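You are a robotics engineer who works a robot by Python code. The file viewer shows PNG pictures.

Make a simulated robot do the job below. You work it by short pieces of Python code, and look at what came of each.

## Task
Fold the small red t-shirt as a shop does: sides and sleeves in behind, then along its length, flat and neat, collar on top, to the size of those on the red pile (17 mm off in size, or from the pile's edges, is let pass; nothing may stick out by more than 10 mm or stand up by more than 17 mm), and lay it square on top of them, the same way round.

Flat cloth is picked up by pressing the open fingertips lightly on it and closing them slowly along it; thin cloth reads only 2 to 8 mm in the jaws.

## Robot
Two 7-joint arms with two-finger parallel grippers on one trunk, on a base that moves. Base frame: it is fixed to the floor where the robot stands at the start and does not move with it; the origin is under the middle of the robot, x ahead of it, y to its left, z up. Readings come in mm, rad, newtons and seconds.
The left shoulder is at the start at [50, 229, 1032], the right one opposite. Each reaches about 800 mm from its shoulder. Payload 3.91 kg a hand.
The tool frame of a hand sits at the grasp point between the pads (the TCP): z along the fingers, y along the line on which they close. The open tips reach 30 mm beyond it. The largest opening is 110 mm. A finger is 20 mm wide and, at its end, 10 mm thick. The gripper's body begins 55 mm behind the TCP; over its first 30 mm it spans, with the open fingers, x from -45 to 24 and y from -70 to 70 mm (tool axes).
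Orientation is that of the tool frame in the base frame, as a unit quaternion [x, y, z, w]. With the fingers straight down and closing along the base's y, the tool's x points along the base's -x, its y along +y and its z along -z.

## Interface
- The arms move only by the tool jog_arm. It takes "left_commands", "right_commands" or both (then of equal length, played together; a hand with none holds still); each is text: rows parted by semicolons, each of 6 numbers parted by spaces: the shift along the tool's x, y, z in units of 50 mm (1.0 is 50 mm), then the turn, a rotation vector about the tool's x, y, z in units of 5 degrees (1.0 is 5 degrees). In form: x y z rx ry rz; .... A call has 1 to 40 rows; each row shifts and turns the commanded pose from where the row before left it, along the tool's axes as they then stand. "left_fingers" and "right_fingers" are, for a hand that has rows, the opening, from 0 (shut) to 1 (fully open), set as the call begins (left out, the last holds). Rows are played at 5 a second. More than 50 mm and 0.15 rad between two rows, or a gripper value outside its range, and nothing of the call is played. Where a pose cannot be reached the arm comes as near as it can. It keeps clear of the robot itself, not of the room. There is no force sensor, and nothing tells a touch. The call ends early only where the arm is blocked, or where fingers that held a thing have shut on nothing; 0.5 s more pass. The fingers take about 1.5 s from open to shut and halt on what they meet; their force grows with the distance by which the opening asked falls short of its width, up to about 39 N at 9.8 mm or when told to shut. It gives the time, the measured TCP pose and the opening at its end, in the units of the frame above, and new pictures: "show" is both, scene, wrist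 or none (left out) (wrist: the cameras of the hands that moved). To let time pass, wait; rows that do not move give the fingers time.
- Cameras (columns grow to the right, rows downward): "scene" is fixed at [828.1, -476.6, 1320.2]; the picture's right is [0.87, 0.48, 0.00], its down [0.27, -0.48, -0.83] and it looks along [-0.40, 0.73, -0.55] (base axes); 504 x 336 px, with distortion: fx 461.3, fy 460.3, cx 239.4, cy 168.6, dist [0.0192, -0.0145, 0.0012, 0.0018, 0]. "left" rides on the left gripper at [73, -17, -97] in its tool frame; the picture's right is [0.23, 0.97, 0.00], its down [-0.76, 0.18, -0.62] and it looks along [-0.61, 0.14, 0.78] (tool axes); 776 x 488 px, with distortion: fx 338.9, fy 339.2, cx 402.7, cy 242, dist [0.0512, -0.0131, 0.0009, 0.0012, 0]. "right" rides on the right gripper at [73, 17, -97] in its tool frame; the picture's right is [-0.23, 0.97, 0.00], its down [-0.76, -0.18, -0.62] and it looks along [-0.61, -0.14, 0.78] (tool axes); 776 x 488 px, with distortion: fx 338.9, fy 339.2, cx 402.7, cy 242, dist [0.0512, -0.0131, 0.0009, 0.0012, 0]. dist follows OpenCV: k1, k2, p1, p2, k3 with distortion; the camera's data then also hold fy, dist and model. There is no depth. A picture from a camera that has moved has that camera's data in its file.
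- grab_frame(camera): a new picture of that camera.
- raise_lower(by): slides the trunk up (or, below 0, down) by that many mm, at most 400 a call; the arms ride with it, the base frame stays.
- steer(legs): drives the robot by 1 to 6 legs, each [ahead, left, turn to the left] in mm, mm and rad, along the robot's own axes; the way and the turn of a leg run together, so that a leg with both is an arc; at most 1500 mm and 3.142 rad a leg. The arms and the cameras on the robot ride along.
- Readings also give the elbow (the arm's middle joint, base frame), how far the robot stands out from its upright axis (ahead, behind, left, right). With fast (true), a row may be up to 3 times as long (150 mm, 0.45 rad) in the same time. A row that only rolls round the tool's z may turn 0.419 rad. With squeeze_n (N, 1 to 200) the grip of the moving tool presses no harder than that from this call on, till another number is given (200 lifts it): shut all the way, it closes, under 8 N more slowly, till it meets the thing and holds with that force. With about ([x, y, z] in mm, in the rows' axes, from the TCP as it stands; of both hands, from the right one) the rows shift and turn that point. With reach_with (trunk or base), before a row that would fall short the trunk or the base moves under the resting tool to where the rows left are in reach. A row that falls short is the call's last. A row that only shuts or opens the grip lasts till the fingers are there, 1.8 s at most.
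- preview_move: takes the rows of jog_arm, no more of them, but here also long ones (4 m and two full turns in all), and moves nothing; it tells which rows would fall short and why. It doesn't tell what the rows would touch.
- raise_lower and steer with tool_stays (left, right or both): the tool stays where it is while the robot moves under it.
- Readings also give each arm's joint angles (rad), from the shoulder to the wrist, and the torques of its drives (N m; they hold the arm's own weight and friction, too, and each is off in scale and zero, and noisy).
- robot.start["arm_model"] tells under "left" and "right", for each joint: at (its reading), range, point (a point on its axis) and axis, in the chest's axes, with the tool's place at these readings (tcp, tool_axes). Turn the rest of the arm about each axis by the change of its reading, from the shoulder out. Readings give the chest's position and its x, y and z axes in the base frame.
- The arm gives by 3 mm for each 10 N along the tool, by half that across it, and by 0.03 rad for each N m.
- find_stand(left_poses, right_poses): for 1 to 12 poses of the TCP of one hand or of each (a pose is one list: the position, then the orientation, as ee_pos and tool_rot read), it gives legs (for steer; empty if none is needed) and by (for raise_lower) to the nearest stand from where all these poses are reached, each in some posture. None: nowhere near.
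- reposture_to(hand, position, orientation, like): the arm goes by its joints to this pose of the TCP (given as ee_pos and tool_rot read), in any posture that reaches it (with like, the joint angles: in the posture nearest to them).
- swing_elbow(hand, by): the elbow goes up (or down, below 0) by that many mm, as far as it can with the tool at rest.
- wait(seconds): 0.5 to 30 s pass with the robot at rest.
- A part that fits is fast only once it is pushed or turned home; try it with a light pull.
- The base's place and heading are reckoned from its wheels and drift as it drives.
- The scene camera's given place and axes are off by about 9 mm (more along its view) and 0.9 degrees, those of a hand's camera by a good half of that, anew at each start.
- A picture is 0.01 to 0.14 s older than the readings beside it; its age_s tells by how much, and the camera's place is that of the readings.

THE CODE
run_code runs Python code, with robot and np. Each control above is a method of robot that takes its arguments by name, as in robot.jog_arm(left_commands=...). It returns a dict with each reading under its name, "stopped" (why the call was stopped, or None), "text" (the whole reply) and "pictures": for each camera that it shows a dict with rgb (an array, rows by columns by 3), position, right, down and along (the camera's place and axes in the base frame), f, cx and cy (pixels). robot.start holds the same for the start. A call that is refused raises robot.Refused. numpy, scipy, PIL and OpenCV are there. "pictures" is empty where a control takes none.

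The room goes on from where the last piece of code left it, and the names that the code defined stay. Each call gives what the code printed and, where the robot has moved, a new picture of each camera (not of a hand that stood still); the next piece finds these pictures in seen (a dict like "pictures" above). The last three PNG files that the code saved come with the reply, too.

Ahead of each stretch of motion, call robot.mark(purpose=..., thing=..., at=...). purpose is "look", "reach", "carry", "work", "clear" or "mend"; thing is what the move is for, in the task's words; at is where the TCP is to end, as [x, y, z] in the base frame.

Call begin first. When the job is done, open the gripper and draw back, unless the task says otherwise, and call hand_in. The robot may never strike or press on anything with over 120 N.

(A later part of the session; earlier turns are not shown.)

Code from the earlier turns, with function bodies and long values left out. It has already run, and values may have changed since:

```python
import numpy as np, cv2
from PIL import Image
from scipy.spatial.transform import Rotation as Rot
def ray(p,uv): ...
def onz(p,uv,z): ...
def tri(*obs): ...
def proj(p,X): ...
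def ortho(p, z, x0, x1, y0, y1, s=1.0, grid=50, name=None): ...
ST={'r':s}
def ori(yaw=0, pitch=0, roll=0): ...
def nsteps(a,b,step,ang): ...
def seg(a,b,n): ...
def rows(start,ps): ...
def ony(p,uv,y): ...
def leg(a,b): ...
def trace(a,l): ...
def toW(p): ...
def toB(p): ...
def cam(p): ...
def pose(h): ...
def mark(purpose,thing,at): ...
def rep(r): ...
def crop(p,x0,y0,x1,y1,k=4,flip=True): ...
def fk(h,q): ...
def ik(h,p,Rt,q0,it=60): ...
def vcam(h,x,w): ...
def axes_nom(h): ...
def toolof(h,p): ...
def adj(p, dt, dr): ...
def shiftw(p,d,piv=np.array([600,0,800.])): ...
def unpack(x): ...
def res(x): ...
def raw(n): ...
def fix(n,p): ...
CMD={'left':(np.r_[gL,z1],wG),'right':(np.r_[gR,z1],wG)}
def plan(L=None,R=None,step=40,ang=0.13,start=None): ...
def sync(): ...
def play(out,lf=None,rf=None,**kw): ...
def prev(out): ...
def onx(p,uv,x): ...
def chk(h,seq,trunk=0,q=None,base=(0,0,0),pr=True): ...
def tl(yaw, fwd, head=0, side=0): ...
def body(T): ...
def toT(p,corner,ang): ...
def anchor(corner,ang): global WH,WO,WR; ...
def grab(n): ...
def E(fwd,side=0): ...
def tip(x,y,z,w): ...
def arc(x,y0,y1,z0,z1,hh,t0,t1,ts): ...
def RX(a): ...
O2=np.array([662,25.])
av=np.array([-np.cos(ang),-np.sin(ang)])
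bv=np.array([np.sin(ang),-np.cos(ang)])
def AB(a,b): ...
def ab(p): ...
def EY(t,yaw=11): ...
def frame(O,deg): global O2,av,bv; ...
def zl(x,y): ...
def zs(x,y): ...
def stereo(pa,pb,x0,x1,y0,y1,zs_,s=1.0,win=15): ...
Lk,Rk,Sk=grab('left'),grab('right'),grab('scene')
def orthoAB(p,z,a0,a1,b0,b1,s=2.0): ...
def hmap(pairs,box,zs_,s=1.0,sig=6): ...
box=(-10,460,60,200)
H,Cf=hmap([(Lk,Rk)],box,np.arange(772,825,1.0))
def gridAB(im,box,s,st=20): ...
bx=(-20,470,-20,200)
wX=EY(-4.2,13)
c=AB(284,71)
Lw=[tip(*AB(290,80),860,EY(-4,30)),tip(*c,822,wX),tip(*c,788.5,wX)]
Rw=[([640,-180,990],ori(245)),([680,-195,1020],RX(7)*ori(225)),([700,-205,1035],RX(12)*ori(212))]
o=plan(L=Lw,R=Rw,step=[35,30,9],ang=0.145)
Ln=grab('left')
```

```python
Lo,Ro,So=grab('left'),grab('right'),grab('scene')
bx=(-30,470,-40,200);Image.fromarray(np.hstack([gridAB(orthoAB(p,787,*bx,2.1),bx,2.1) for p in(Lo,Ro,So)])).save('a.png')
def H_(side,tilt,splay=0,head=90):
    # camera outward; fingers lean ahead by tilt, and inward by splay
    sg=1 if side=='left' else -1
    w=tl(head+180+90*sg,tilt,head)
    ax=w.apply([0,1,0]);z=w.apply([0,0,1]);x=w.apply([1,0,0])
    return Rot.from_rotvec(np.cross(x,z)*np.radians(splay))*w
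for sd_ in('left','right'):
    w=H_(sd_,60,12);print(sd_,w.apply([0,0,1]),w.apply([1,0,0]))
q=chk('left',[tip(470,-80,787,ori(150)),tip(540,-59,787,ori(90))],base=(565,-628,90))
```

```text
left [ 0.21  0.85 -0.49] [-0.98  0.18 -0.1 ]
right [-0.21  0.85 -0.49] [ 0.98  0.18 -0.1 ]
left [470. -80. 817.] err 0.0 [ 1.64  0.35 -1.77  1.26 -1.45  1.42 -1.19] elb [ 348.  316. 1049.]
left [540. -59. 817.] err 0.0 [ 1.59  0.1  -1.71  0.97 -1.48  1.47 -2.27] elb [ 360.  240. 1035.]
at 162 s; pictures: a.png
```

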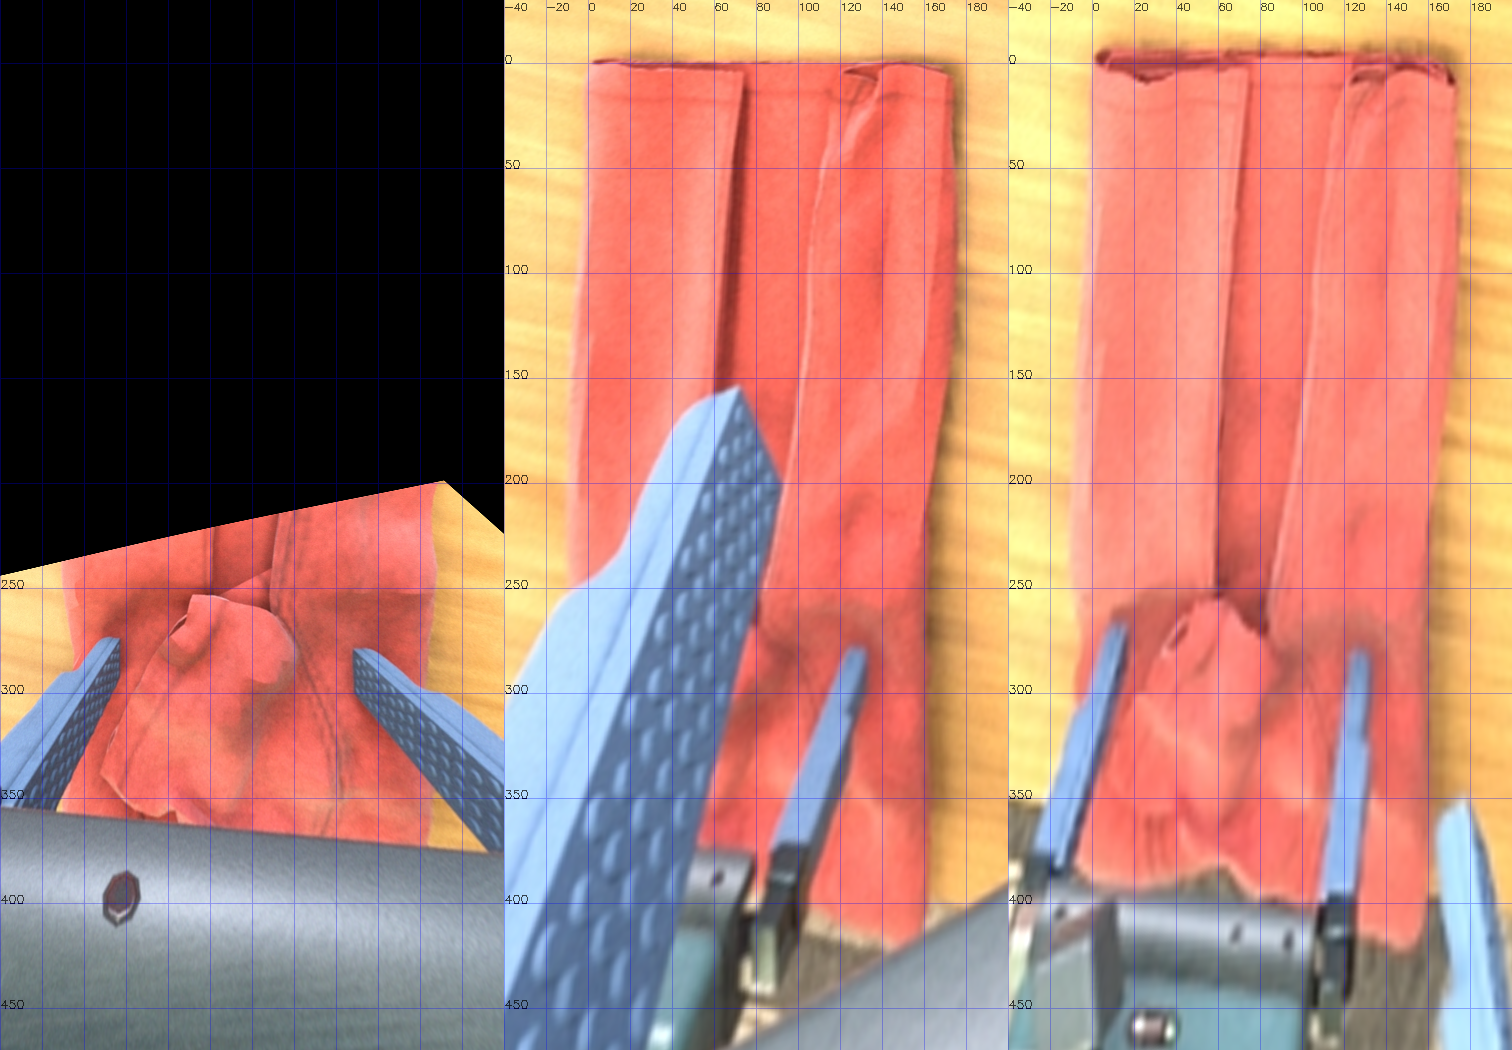

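```python
c0=AB(284,71);c1=np.array([550,-59.])
def drag(t): return tip(*(c0+(c1-c0)*t),784.3,EY(-1.25,13-101.5*t))
mark('work','small red t-shirt',drag(1)[0])
o=plan(L=[drag(0)]+[drag(t) for t in(0.02,0.06,0.11,0.17,0.23,0.29,0.33)],step=[3]+[40]*7,ang=0.12);prev(o)
r=play(o)
So=grab('scene');Image.fromarray(crop(So,200,100,480,336,4,False)).save('b.png')
```

```text
every row is in reach
t 164.0 stopped: None
  left [445.6 -97.3 817.4] z [-0.01 -0.01 -1.  ] y [-0.34 -0.94  0.02] w 107.2 q [1.733, 0.417, -1.908, 1.377, -1.361, 1.354, -1.012] elb [ 228. -289. 1073.]
  right [ 699.9 -205.  1035.4] z [ 0.    0.21 -0.98] y [ 0.54 -0.83 -0.17] w 77.1 q [2.426, 0.613, -1.991, 1.869, -1.08, 1.417, 2.112] elb [ 957. -398. 1226.]
  base [ 561.5 -630.2    0. ] 90.02 chest [ 565.3 -627.9 1032.2]
   left off aim [-1.1  1.   3.1] 0.5 tq [9.39, -1.11, 4.18, -1.91]
at 164 s; pictures: scene, left, b.png
```

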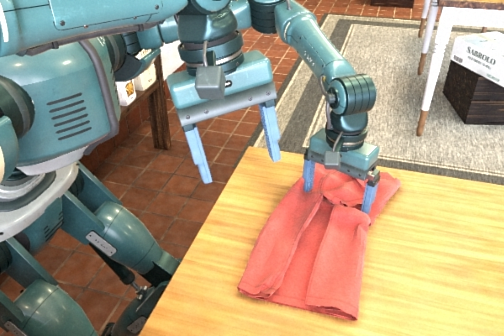

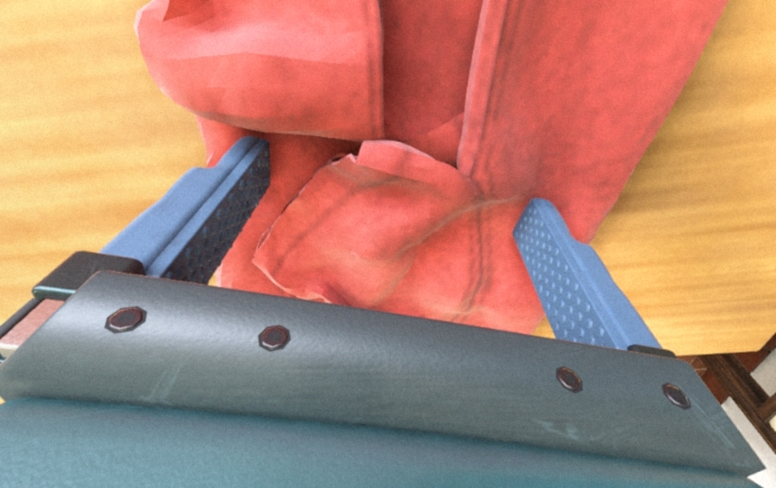

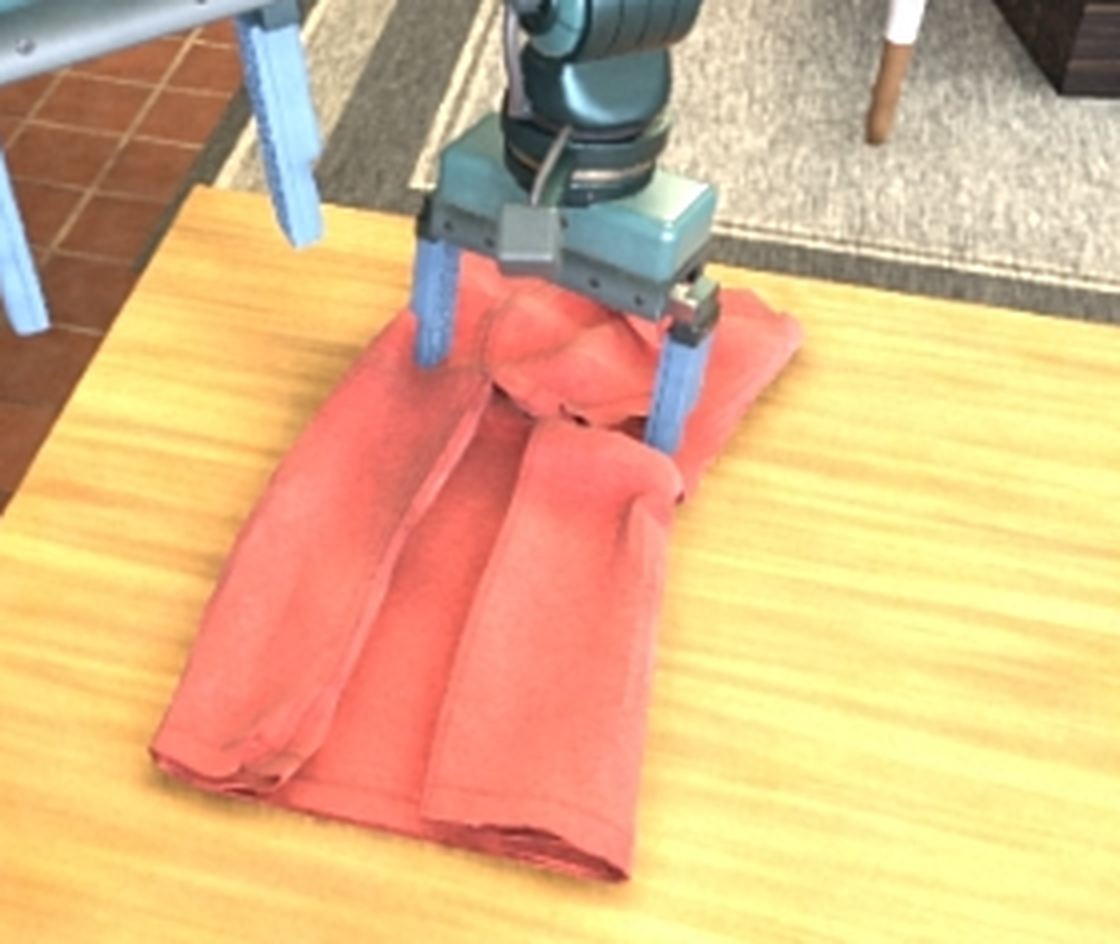

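```python
import inspect
pl=grab('left'); pr=grab('right'); ps=grab('scene')
print(pose('left')); print(pose('right'))
from PIL import Image
Image.fromarray(pl['rgb']).save('l.png'); Image.fromarray(pr['rgb']).save('r.png'); Image.fromarray(ps['rgb']).resize((1008,672),Image.LANCZOS).save('s.png')
```

```text
(array([445.57, -97.27, 817.4 ]), Rotation.from_matrix(array([[ 0.94, -0.34, -0.01],
                            [-0.34, -0.94, -0.01],
                            [-0.  ,  0.02, -1.  ]])))
(array([ 699.94, -205.01, 1035.4 ]), Rotation.from_matrix(array([[ 0.85,  0.53,  0.  ],
                            [ 0.52, -0.83,  0.21],
                            [ 0.11, -0.17, -0.98]])))
at 164 s; pictures: l.png, r.png, s.png
```

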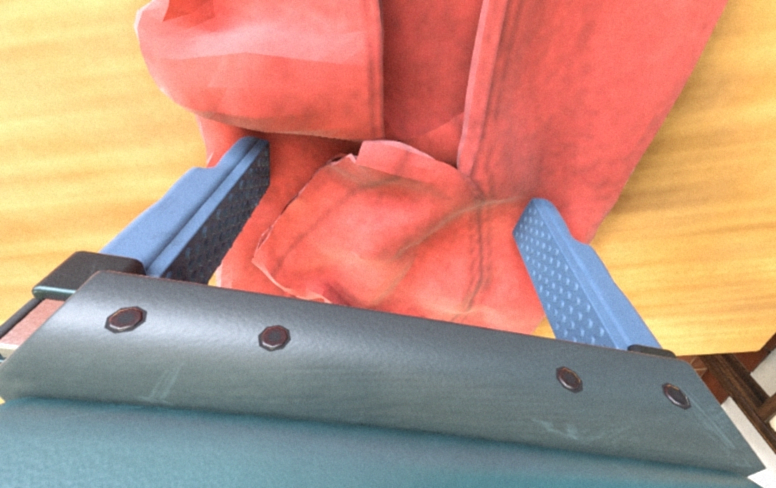

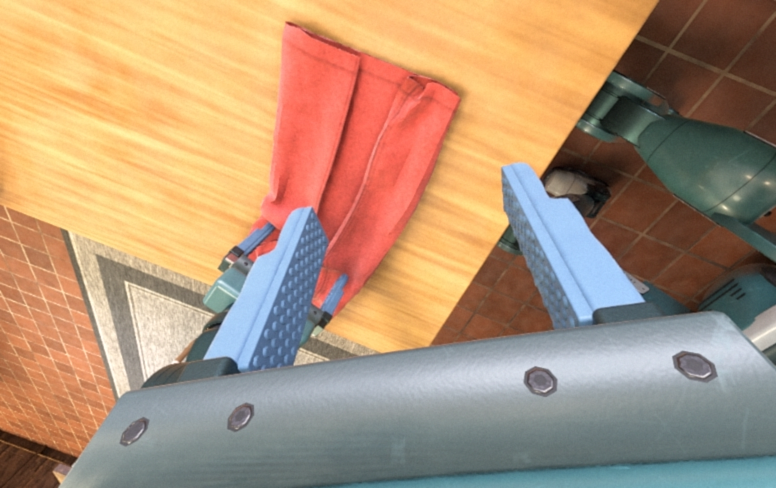

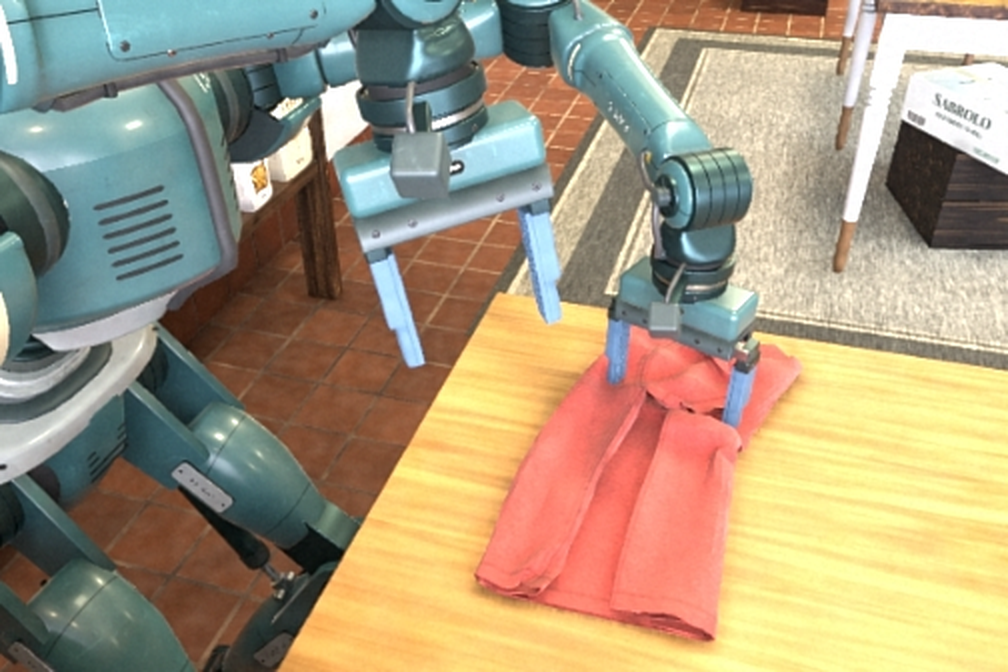

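```python
a=ortho(pr,782,250,800,-340,150,1.6,50); b=ortho(ps,782,250,800,-340,150,1.6,50)
Image.fromarray(np.hstack([a,b])).save('o.png')
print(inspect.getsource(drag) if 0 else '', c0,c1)
print(ST['r']['left_joint angles'],ST['r']['right_joint angles'])
print({k:v for k,v in ST['r'].items() if k not in('pictures','text')})
```

```text
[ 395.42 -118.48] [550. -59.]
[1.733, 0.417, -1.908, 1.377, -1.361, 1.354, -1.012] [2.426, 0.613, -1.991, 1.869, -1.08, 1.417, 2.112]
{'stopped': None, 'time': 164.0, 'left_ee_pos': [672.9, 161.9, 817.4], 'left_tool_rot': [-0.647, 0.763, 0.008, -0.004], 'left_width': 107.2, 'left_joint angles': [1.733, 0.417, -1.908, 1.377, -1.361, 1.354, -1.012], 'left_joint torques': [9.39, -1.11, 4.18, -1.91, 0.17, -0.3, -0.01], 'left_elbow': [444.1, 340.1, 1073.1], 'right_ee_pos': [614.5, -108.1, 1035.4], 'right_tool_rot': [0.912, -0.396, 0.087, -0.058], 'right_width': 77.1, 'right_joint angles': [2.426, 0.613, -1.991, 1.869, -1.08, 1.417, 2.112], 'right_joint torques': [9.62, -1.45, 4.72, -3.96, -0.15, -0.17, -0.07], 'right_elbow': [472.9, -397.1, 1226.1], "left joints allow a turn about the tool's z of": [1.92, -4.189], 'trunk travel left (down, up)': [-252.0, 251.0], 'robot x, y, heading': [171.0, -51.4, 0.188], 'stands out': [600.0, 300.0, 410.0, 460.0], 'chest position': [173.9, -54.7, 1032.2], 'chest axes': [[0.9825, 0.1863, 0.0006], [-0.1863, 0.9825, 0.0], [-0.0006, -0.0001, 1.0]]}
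at 164 s; pictures: o.png
```

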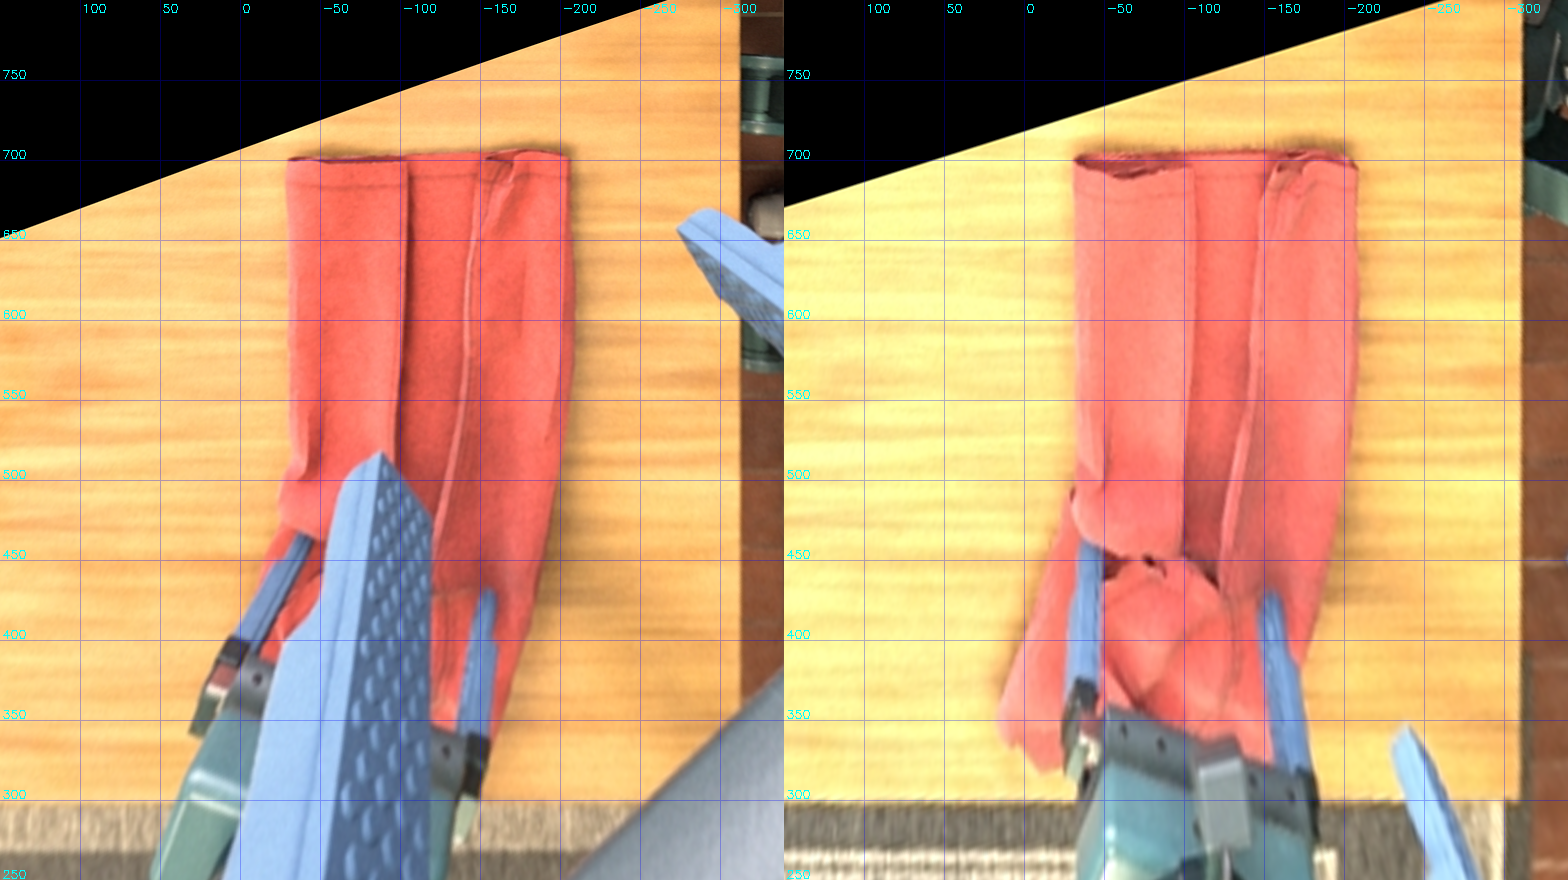

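```python
def Rz(d): return Rot.from_euler('z',d,degrees=True)
def rot2(v,d):
    a=np.radians(d);return np.array([np.cos(a)*v[0]-np.sin(a)*v[1],np.sin(a)*v[0]+np.cos(a)*v[1]])
print(CMD['left'][0],CMD['left'][1].as_euler('zyx',degrees=True), CMD['left'][1].apply([0,1,0]))
cL=(CMD['left'][0]+30*CMD['left'][1].apply([0,0,1]))[:2]; th0=13-101.5*.33; print(cL,th0)
# right pads start
frame((701,-29),1.0); r0=AB(55,89); print(r0)
def mat(c,th,a,b): # material point, chest anchor (284,71) at c, axis angle th
    return c+rot2(np.array([284-a,-(b-71)]),th)
r1=mat(cL,th0,57,89); print(r1)
for yaw0 in (181,):
    seq=[tip(*r0,830,ori(yaw0)),tip(*r0,782,ori(yaw0)),tip(*r1,782,ori(yaw0-21.5))]
    sl=[]
    for t in (.25,.5,.75,1):
        th=th0+(-90-th0)*t;c=cL+(np.array([570,-59])-cL)*t
        seq.append(tip(*mat(c,th,57,89),782,ori(yaw0-1+th)));sl.append(tip(*c,784.3,EY(-1.25,th)))
    chk('right',seq,base=(561.5,-630,90));chk('left',sl,base=(561.5,-630,90))
print([j['range'] for j in robot.start['arm_model']['right']['joints']] if 'joints' in robot.start['arm_model']['right'] else robot.start['arm_model']['right'].keys())
```

```text
[446.66 -98.24 814.29] [ 20.49  -0.44 178.83] [-0.35 -0.94  0.02]
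[446.43 -98.85] -20.495000000000005
[ 647.56 -118.95]
[ 652.76 -195.19]
right [ 648. -119.  860.] err 0.0 [ 1.86  0.37 -1.93  1.45 -1.27  1.36  2.55] elb [ 336. -323. 1108.]
right [ 648. -119.  812.] err 0.0 [ 1.7   0.39 -1.85  1.45 -1.42  1.35  2.58] elb [ 343. -328. 1064.]
right [ 653. -195.  812.] err 0.0 [ 2.19  0.22 -2.46  1.8  -0.97  0.83  2.97] elb [ 308. -283. 1196.]
right [ 645. -242.  812.] err 70.6 [ 2.45 -0.08 -2.54  2.   -0.46  0.52  2.97] elb [ 260. -194. 1258.]
right [ 623. -276.  812.] err 79.0 [ 2.58 -0.3  -2.54  2.09  0.04  0.43  2.97] elb [ 220. -127. 1271.]
right [ 590. -291.  812.] err 72.6 [ 2.69 -0.37 -2.54  2.06  0.45  0.48  2.97] elb [ 188. -106. 1282.]
right [ 552. -286.  812.] err 105.0 [ 2.82 -0.37 -2.54  1.99  0.73  0.59  2.97] elb [ 157. -106. 1297.]
left [478. -88. 814.] err 0.0 [ 1.64  0.31 -1.77  1.26 -1.45  1.44 -1.31] elb [ 350.  306. 1048.]
left [509. -79. 814.] err 0.0 [ 1.61  0.21 -1.75  1.14 -1.46  1.46 -1.62] elb [ 357.  274. 1042.]
left [540. -69. 814.] err 0.0 [ 1.6   0.09 -1.73  1.   -1.47  1.48 -1.94] elb [ 361.  238. 1037.]
left [571. -59. 814.] err 0.0 [ 1.57 -0.03 -1.7   0.82 -1.49  1.49 -2.29] elb [ 359.  199. 1030.]
dict_keys(['at', 'range', 'point', 'axis', 'slides', 'tcp', 'tool_axes'])
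at 164 s; pictures: none, as the robot has not moved
```

```python
def RW(th,lean=8): # right hand: camera toward the collar, fingers leaning toward the collar
    return Rz(th)*Rot.from_euler('y',lean,degrees=True)*ori(0)
print(RW(0).apply([0,0,1]),RW(0).apply([1,0,0]))
seq=[(np.array([690,-170,980.]),ori(270)),tip(*r0,830,RW(1)),tip(*r0,782,RW(1)),tip(*r1,782,RW(th0))]
for t in (.25,.5,.75,1):
    th=th0+(-90-th0)*t;c=cL+(np.array([570,-59])-cL)*t
    seq.append(tip(*mat(c,th,57,89),782,RW(th)))
chk('right',seq,base=(561.5,-630,90))
o=plan(R=seq[:3],step=[45,40,15],ang=0.14);print(len(o['right']));prev(o)
```

```text
[-0.14  0.   -0.99] [-0.99  0.    0.14]
right [ 690. -170.  980.] err 0.0 [ 2.09  0.56 -1.84  1.65 -1.13  1.56  1.03] elb [ 290. -376. 1163.]
right [ 652. -119.  860.] err 0.0 [ 1.7   0.49 -1.71  1.49 -1.37  1.39 -0.61] elb [ 331. -357. 1065.]
right [ 652. -119.  812.] err 0.0 [ 1.58  0.49 -1.69  1.49 -1.47  1.34 -0.6 ] elb [ 333. -357. 1033.]
right [ 657. -197.  812.] err 0.0 [ 1.58  0.63 -1.69  1.89 -1.6   1.32  0.04] elb [ 311. -397. 1033.]
right [ 649. -245.  812.] err 0.0 [ 1.59  0.65 -1.7   2.08 -1.69  1.34  0.54] elb [ 309. -401. 1033.]
right [ 625. -279.  812.] err 0.0 [ 1.61  0.56 -1.73  2.18 -1.74  1.36  1.03] elb [ 323. -377. 1041.]
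right [ 591. -295.  812.] err 0.0 [ 1.66  0.4  -1.77  2.15 -1.73  1.37  1.47] elb [ 342. -331. 1054.]
right [ 552. -290.  812.] err 0.0 [ 1.69  0.23 -1.79  2.03 -1.68  1.38  1.81] elb [ 354. -281. 1065.]
24
every row is in reach
at 164 s; pictures: scene
```

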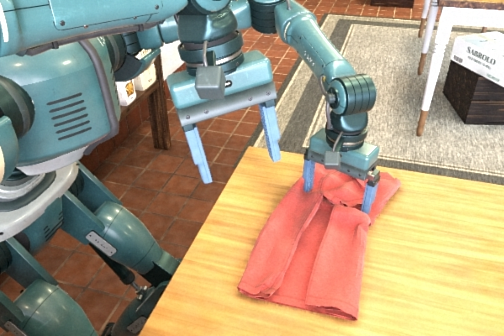

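```python
LEAN=12;ZR=783.8;AR=46
frame((701,-29),1.0); r0=AB(AR,89)
mark('mend','small red t-shirt',tip(*r0,ZR,RW(1,LEAN))[0])
seq=[(np.array([690,-165,960.]),ori(285)),tip(*r0,815,RW(1,LEAN)),tip(*r0,ZR,RW(1,LEAN))]
o=plan(R=seq,step=[45,40,12],ang=0.145);print(len(o['right']));prev(o)
r=play(o,rf=1.0)
pr=grab('right');pl=grab('left')
Image.fromarray(np.vstack([pl['rgb'],pr['rgb']])).save('l.png')
```

```text
22
every row is in reach
t 168.7 stopped: None
  left [445.6 -97.4 817.4] z [-0.01 -0.01 -1.  ] y [-0.34 -0.94  0.02] w 107.2 q [1.733, 0.417, -1.908, 1.379, -1.363, 1.353, -1.012] elb [ 228. -289. 1073.]
  right [ 663.  -118.1  815.1] z [-0.21 -0.   -0.98] y [-0.02  1.    0.  ] w 110.0 q [1.67, 0.531, -1.819, 1.518, -1.34, 1.208, -0.66] elb [ 935. -301. 1055.]
  base [ 561.5 -630.2    0. ] 90.02 chest [ 565.2 -627.9 1032.1]
   right off aim [0.2 0.6 2. ] 0.4 tq [12.26, -0.6, 5.51, -0.83]
at 169 s; pictures: scene, right, l.png
```

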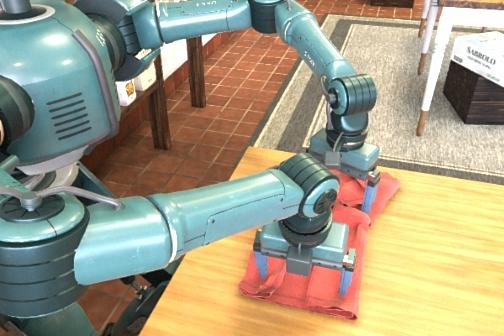

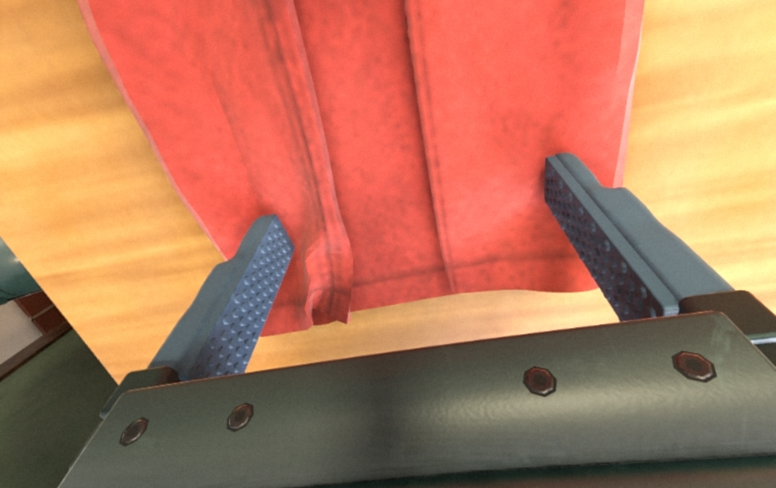

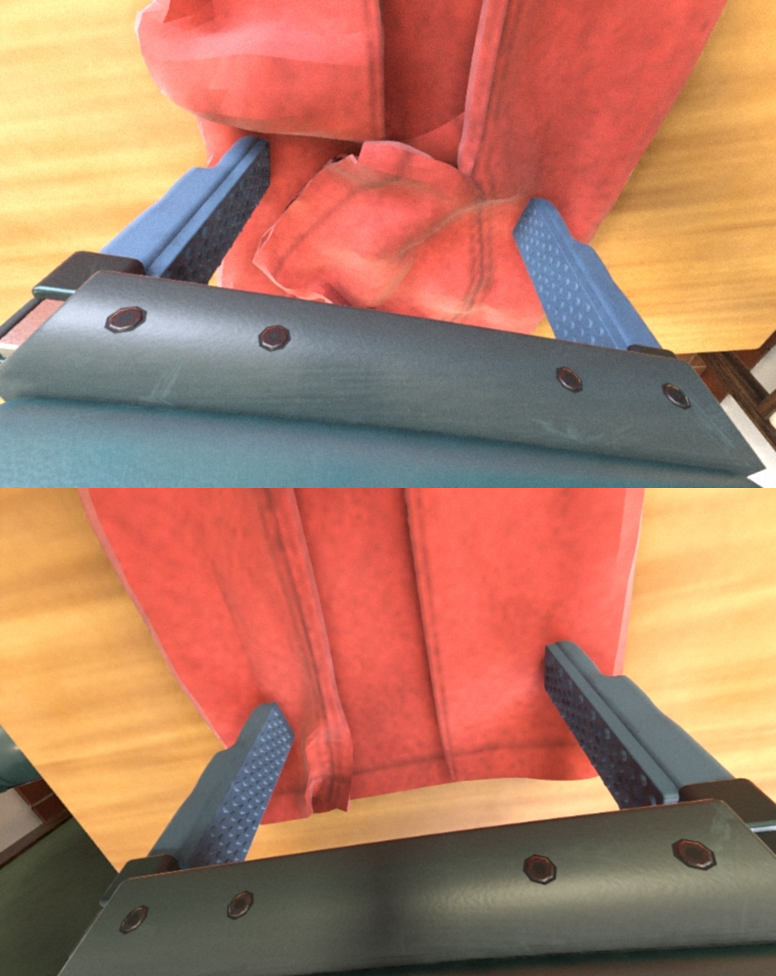

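```python
ZR=783.0
r1=mat(cL,th0,AR+1,89);dth=th0-1
Rm=np.array([rot2([1,0],dth),rot2([0,1],dth)]).T
piv=np.linalg.solve(np.eye(2)-Rm,r1-Rm@r0);print(piv,r1)
seq=[tip(*(piv+rot2(r0-piv,dth*t)),ZR,RW(1+dth*t,LEAN)) for t in np.linspace(0,1,9)[1:]]
mark('mend','small red t-shirt',seq[-1][0])
r=play({'right':seq})
pr=grab('right');pl=grab('left');ps=grab('scene')
Image.fromarray(np.vstack([pl['rgb'],pr['rgb']])).save('l.png');Image.fromarray(crop(ps,180,130,430,336,4,False)).save('s.png')
```

```text
[ 448.87 -173.4 ] [ 662.13 -198.69]
t 170.6 stopped: None
  left [445.8 -97.4 817.3] z [-0.01 -0.01 -1.  ] y [-0.35 -0.94  0.02] w 107.2 q [1.735, 0.417, -1.908, 1.379, -1.361, 1.354, -1.012] elb [ 228. -289. 1072.]
  right [ 667.6 -198.8  815. ] z [-0.2   0.07 -0.98] y [0.34 0.94 0.  ] w 109.9 q [1.768, 0.675, -1.909, 1.943, -1.506, 1.101, 0.014] elb [ 974. -328. 1074.]
  base [ 561.5 -630.2    0. ] 90.02 chest [ 565.3 -628.  1031.2]
   right off aim [-0.3  2.1  2.7] 0.5 tq [9.45, -0.85, 4.04, 0.26]
at 171 s; pictures: scene, right, l.png, s.png
```

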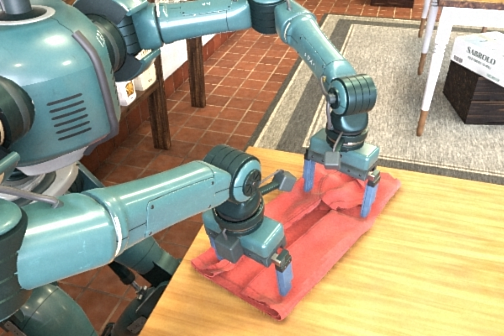

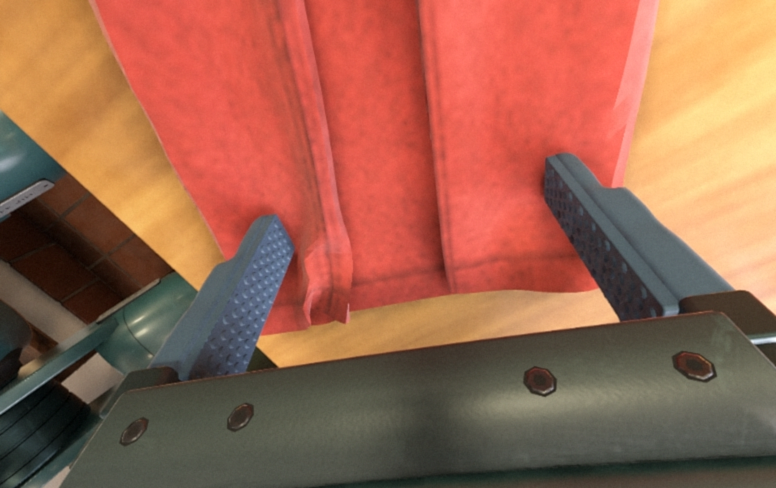

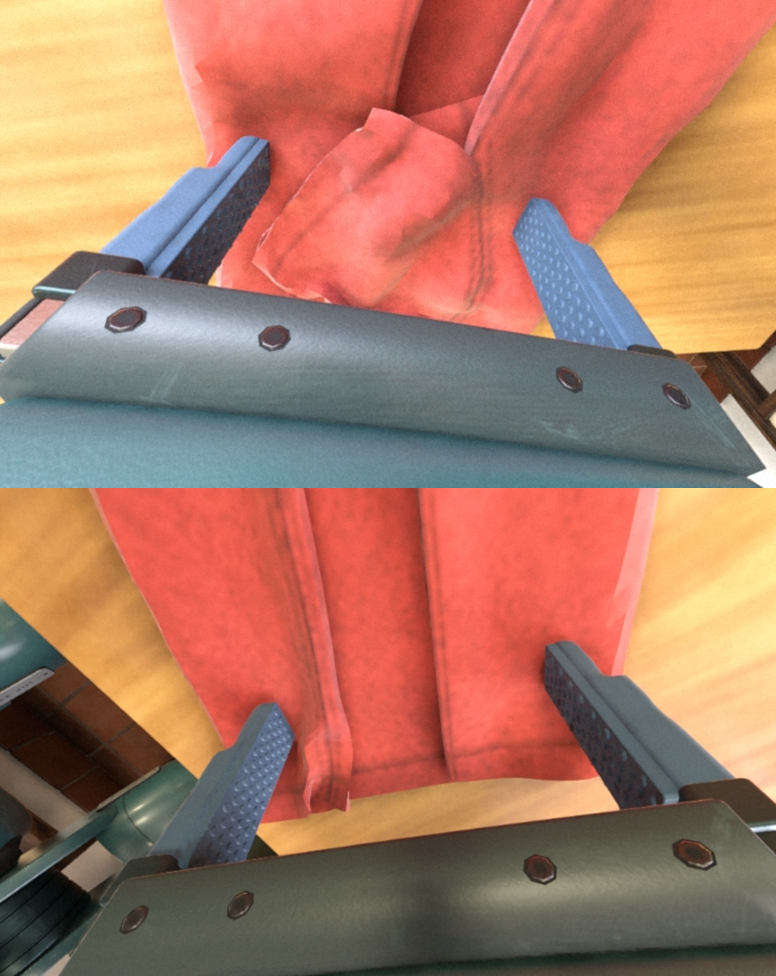

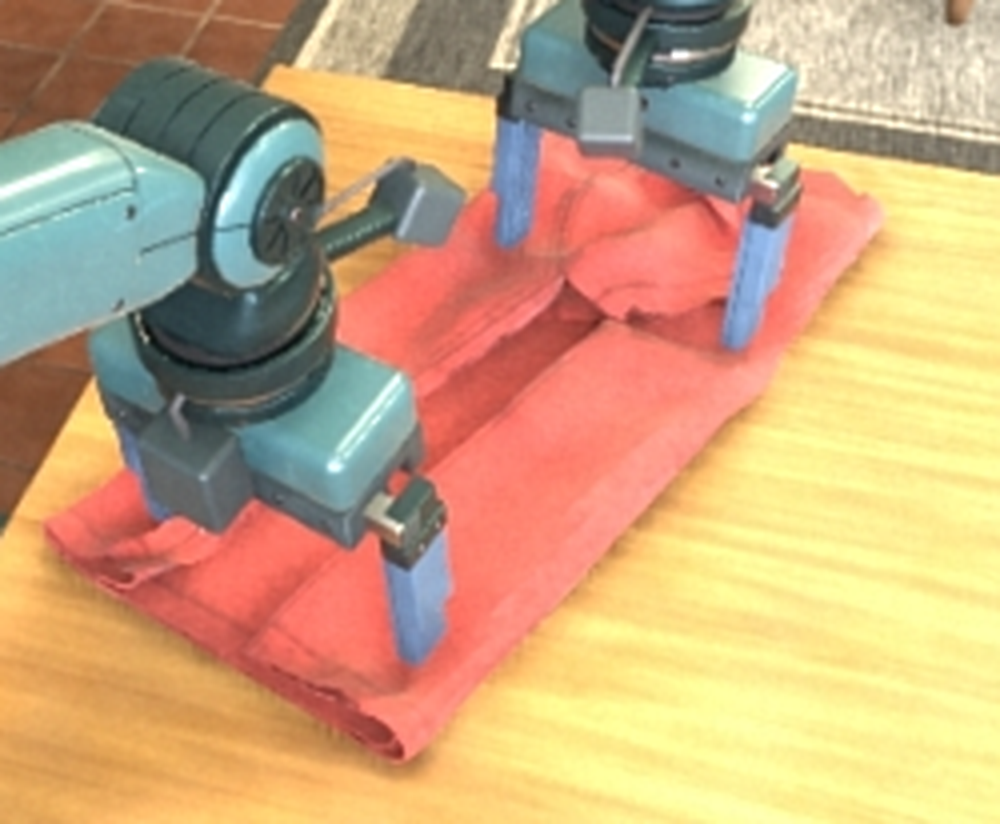

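```python
from scipy.interpolate import CubicSpline
ths=np.array([th0,-38,-55,-72,-90]);cs=np.array([cL,[478,-77],[514,-52],[545,-42],[566,-58]])
sp=CubicSpline(-ths,cs)
def both(th,ex=2.5,zl=784.3,zr=783.0):
    c=sp(-th);return tip(*c,zl,EY(-1.25,th)),tip(*mat(c,th,AR+1-ex,89),zr,RW(th,LEAN))
TH=np.linspace(th0,-90,21)[1:]
S=[both(t,min(2.5,1.0*(i+1))) for i,t in enumerate(TH)]
o={'left':[s[0] for s in S],'right':[s[1] for s in S]};prev(o)
for t in TH[3::4]: print(round(t),sp(-t).round(),'pad2',mat(sp(-t),t,AR,149).round(),'corner',mat(sp(-t),t,0,178).round())
mark('work','small red t-shirt',S[-1][1][0])
r=play({h:v[:10] for h,v in o.items()})
pr=grab('right');pl=grab('left');ps=grab('scene')
Image.fromarray(np.vstack([pl['rgb'],pr['rgb']])).save('l.png');Image.fromarray(crop(ps,130,110,430,336,3,False)).save('s.png')
```

```text
every row is in reach
-34 [471. -83.] pad2 [ 623. -281.] corner [ 645. -331.]
-48 [500. -61.] pad2 [ 600. -291.] corner [ 609. -344.]
-62 [528. -45.] pad2 [ 570. -292.] corner [ 566. -346.]
-76 [551. -43.] pad2 [ 533. -293.] corner [ 515. -344.]
-90 [566. -58.] pad2 [ 488. -296.] corner [ 459. -342.]
t 172.9 stopped: None
  left [513.7 -51.2 817.3] z [-0.01 -0.01 -1.  ] y [-0.82 -0.58  0.01] w 107.2 q [1.66, 0.129, -1.855, 0.97, -1.346, 1.412, -1.717] elb [ 316. -268. 1054.]
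  right [ 639.9 -262.2  815.3] z [-0.12  0.17 -0.98] y [ 0.82  0.57 -0.  ] w 110.0 q [1.792, 0.592, -1.913, 2.196, -1.733, 1.169, 1.023] elb [ 952. -314. 1084.]
  base [ 561.5 -630.2    0. ] 90.02 chest [ 565.3 -628.1 1031.7]
   left off aim [-1.4  0.2  3. ] 0.6 tq [10.75, -0.83, 3.43, -2.52]
   right off aim [0.1 1.7 3. ] 0.3 tq [7.89, -1.64, 4.19, -0.34]
at 173 s; pictures: scene, right, left, l.png, s.png
```

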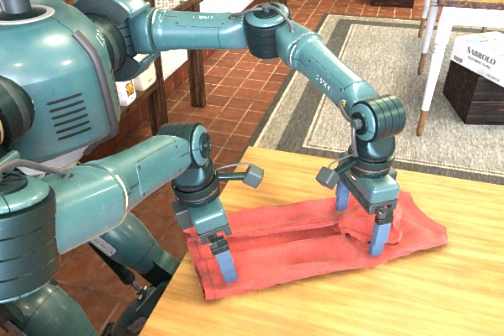

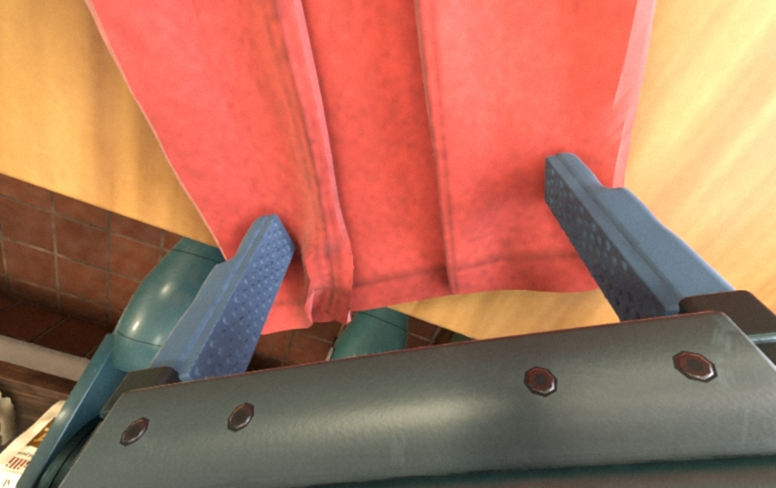

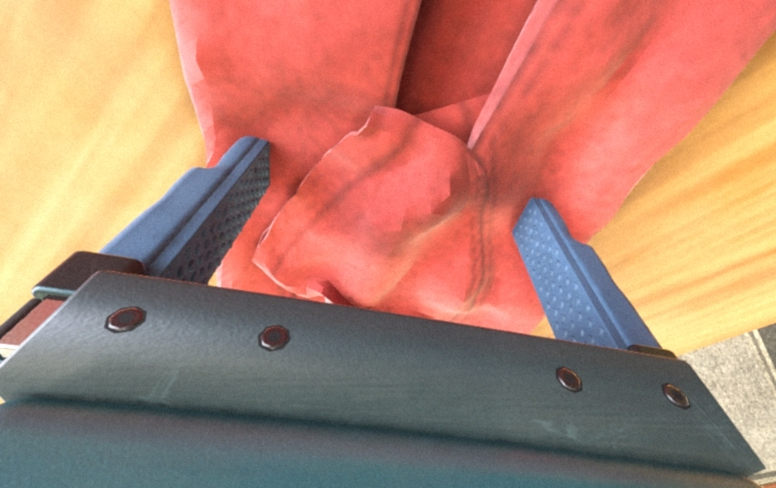

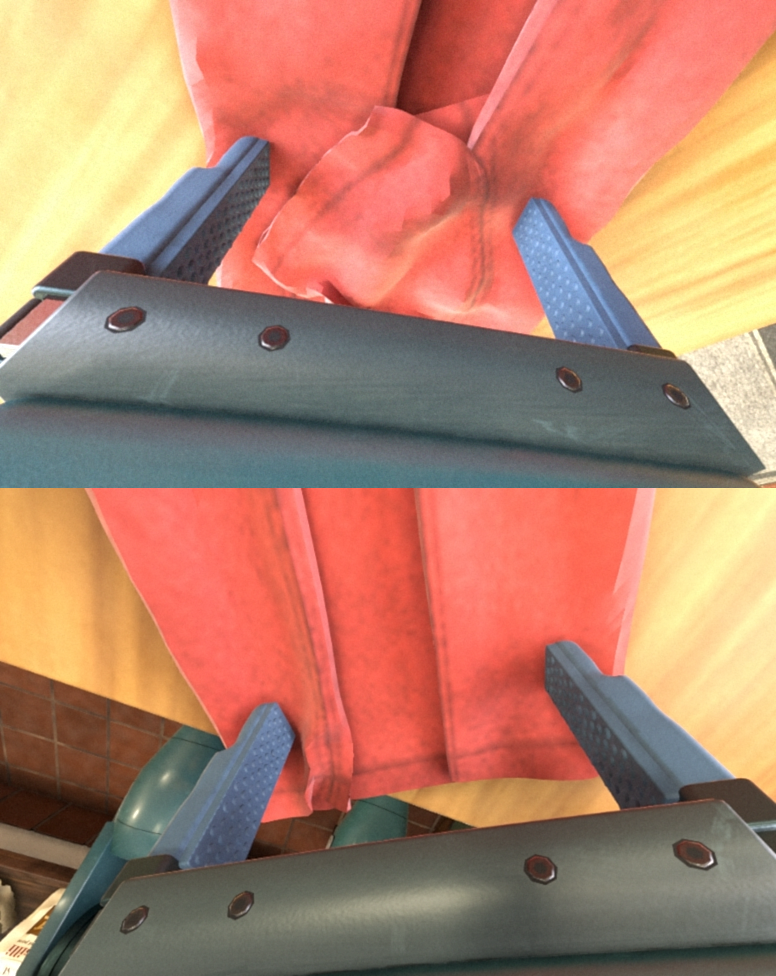

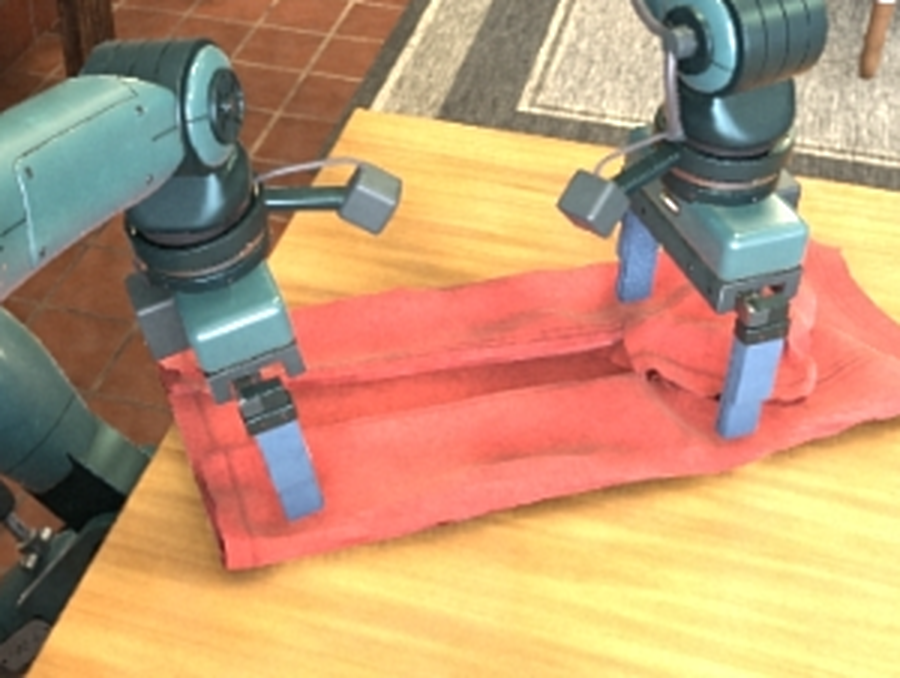

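```python
r=play({h:v[10:] for h,v in o.items()})
pr=grab('right');pl=grab('left');ps=grab('scene')
a=ortho(pr,782,400,700,-380,-150,2.5,25)
Image.fromarray(a).save('o.png');Image.fromarray(crop(ps,130,110,430,336,3,False)).save('s.png')
```

```text
t 175.5 stopped: None
  left [565.6 -56.8 817.3] z [-0.02  0.   -1.  ] y [-1.   -0.01  0.02] w 107.2 q [1.634, -0.009, -1.819, 0.866, -1.375, 1.436, -2.285] elb [ 358. -268. 1046.]
  right [ 548.5 -302.   815.4] z [-0.    0.21 -0.98] y [ 1.  0. -0.] w 109.9 q [1.768, 0.175, -1.836, 2.086, -1.717, 1.342, 1.927] elb [ 829. -274. 1087.]
  base [ 561.5 -630.2    0. ] 90.02 chest [ 565.2 -628.  1031.7]
   left off aim [-1.   1.2  3. ] 0.4 tq [10.12, -1.16, 3.37, -2.35]
   right off aim [0.5 1.8 3.1] 0.3 tq [8.23, -0.42, 4.26, -0.56]
at 176 s; pictures: scene, right, left, o.png, s.png
```

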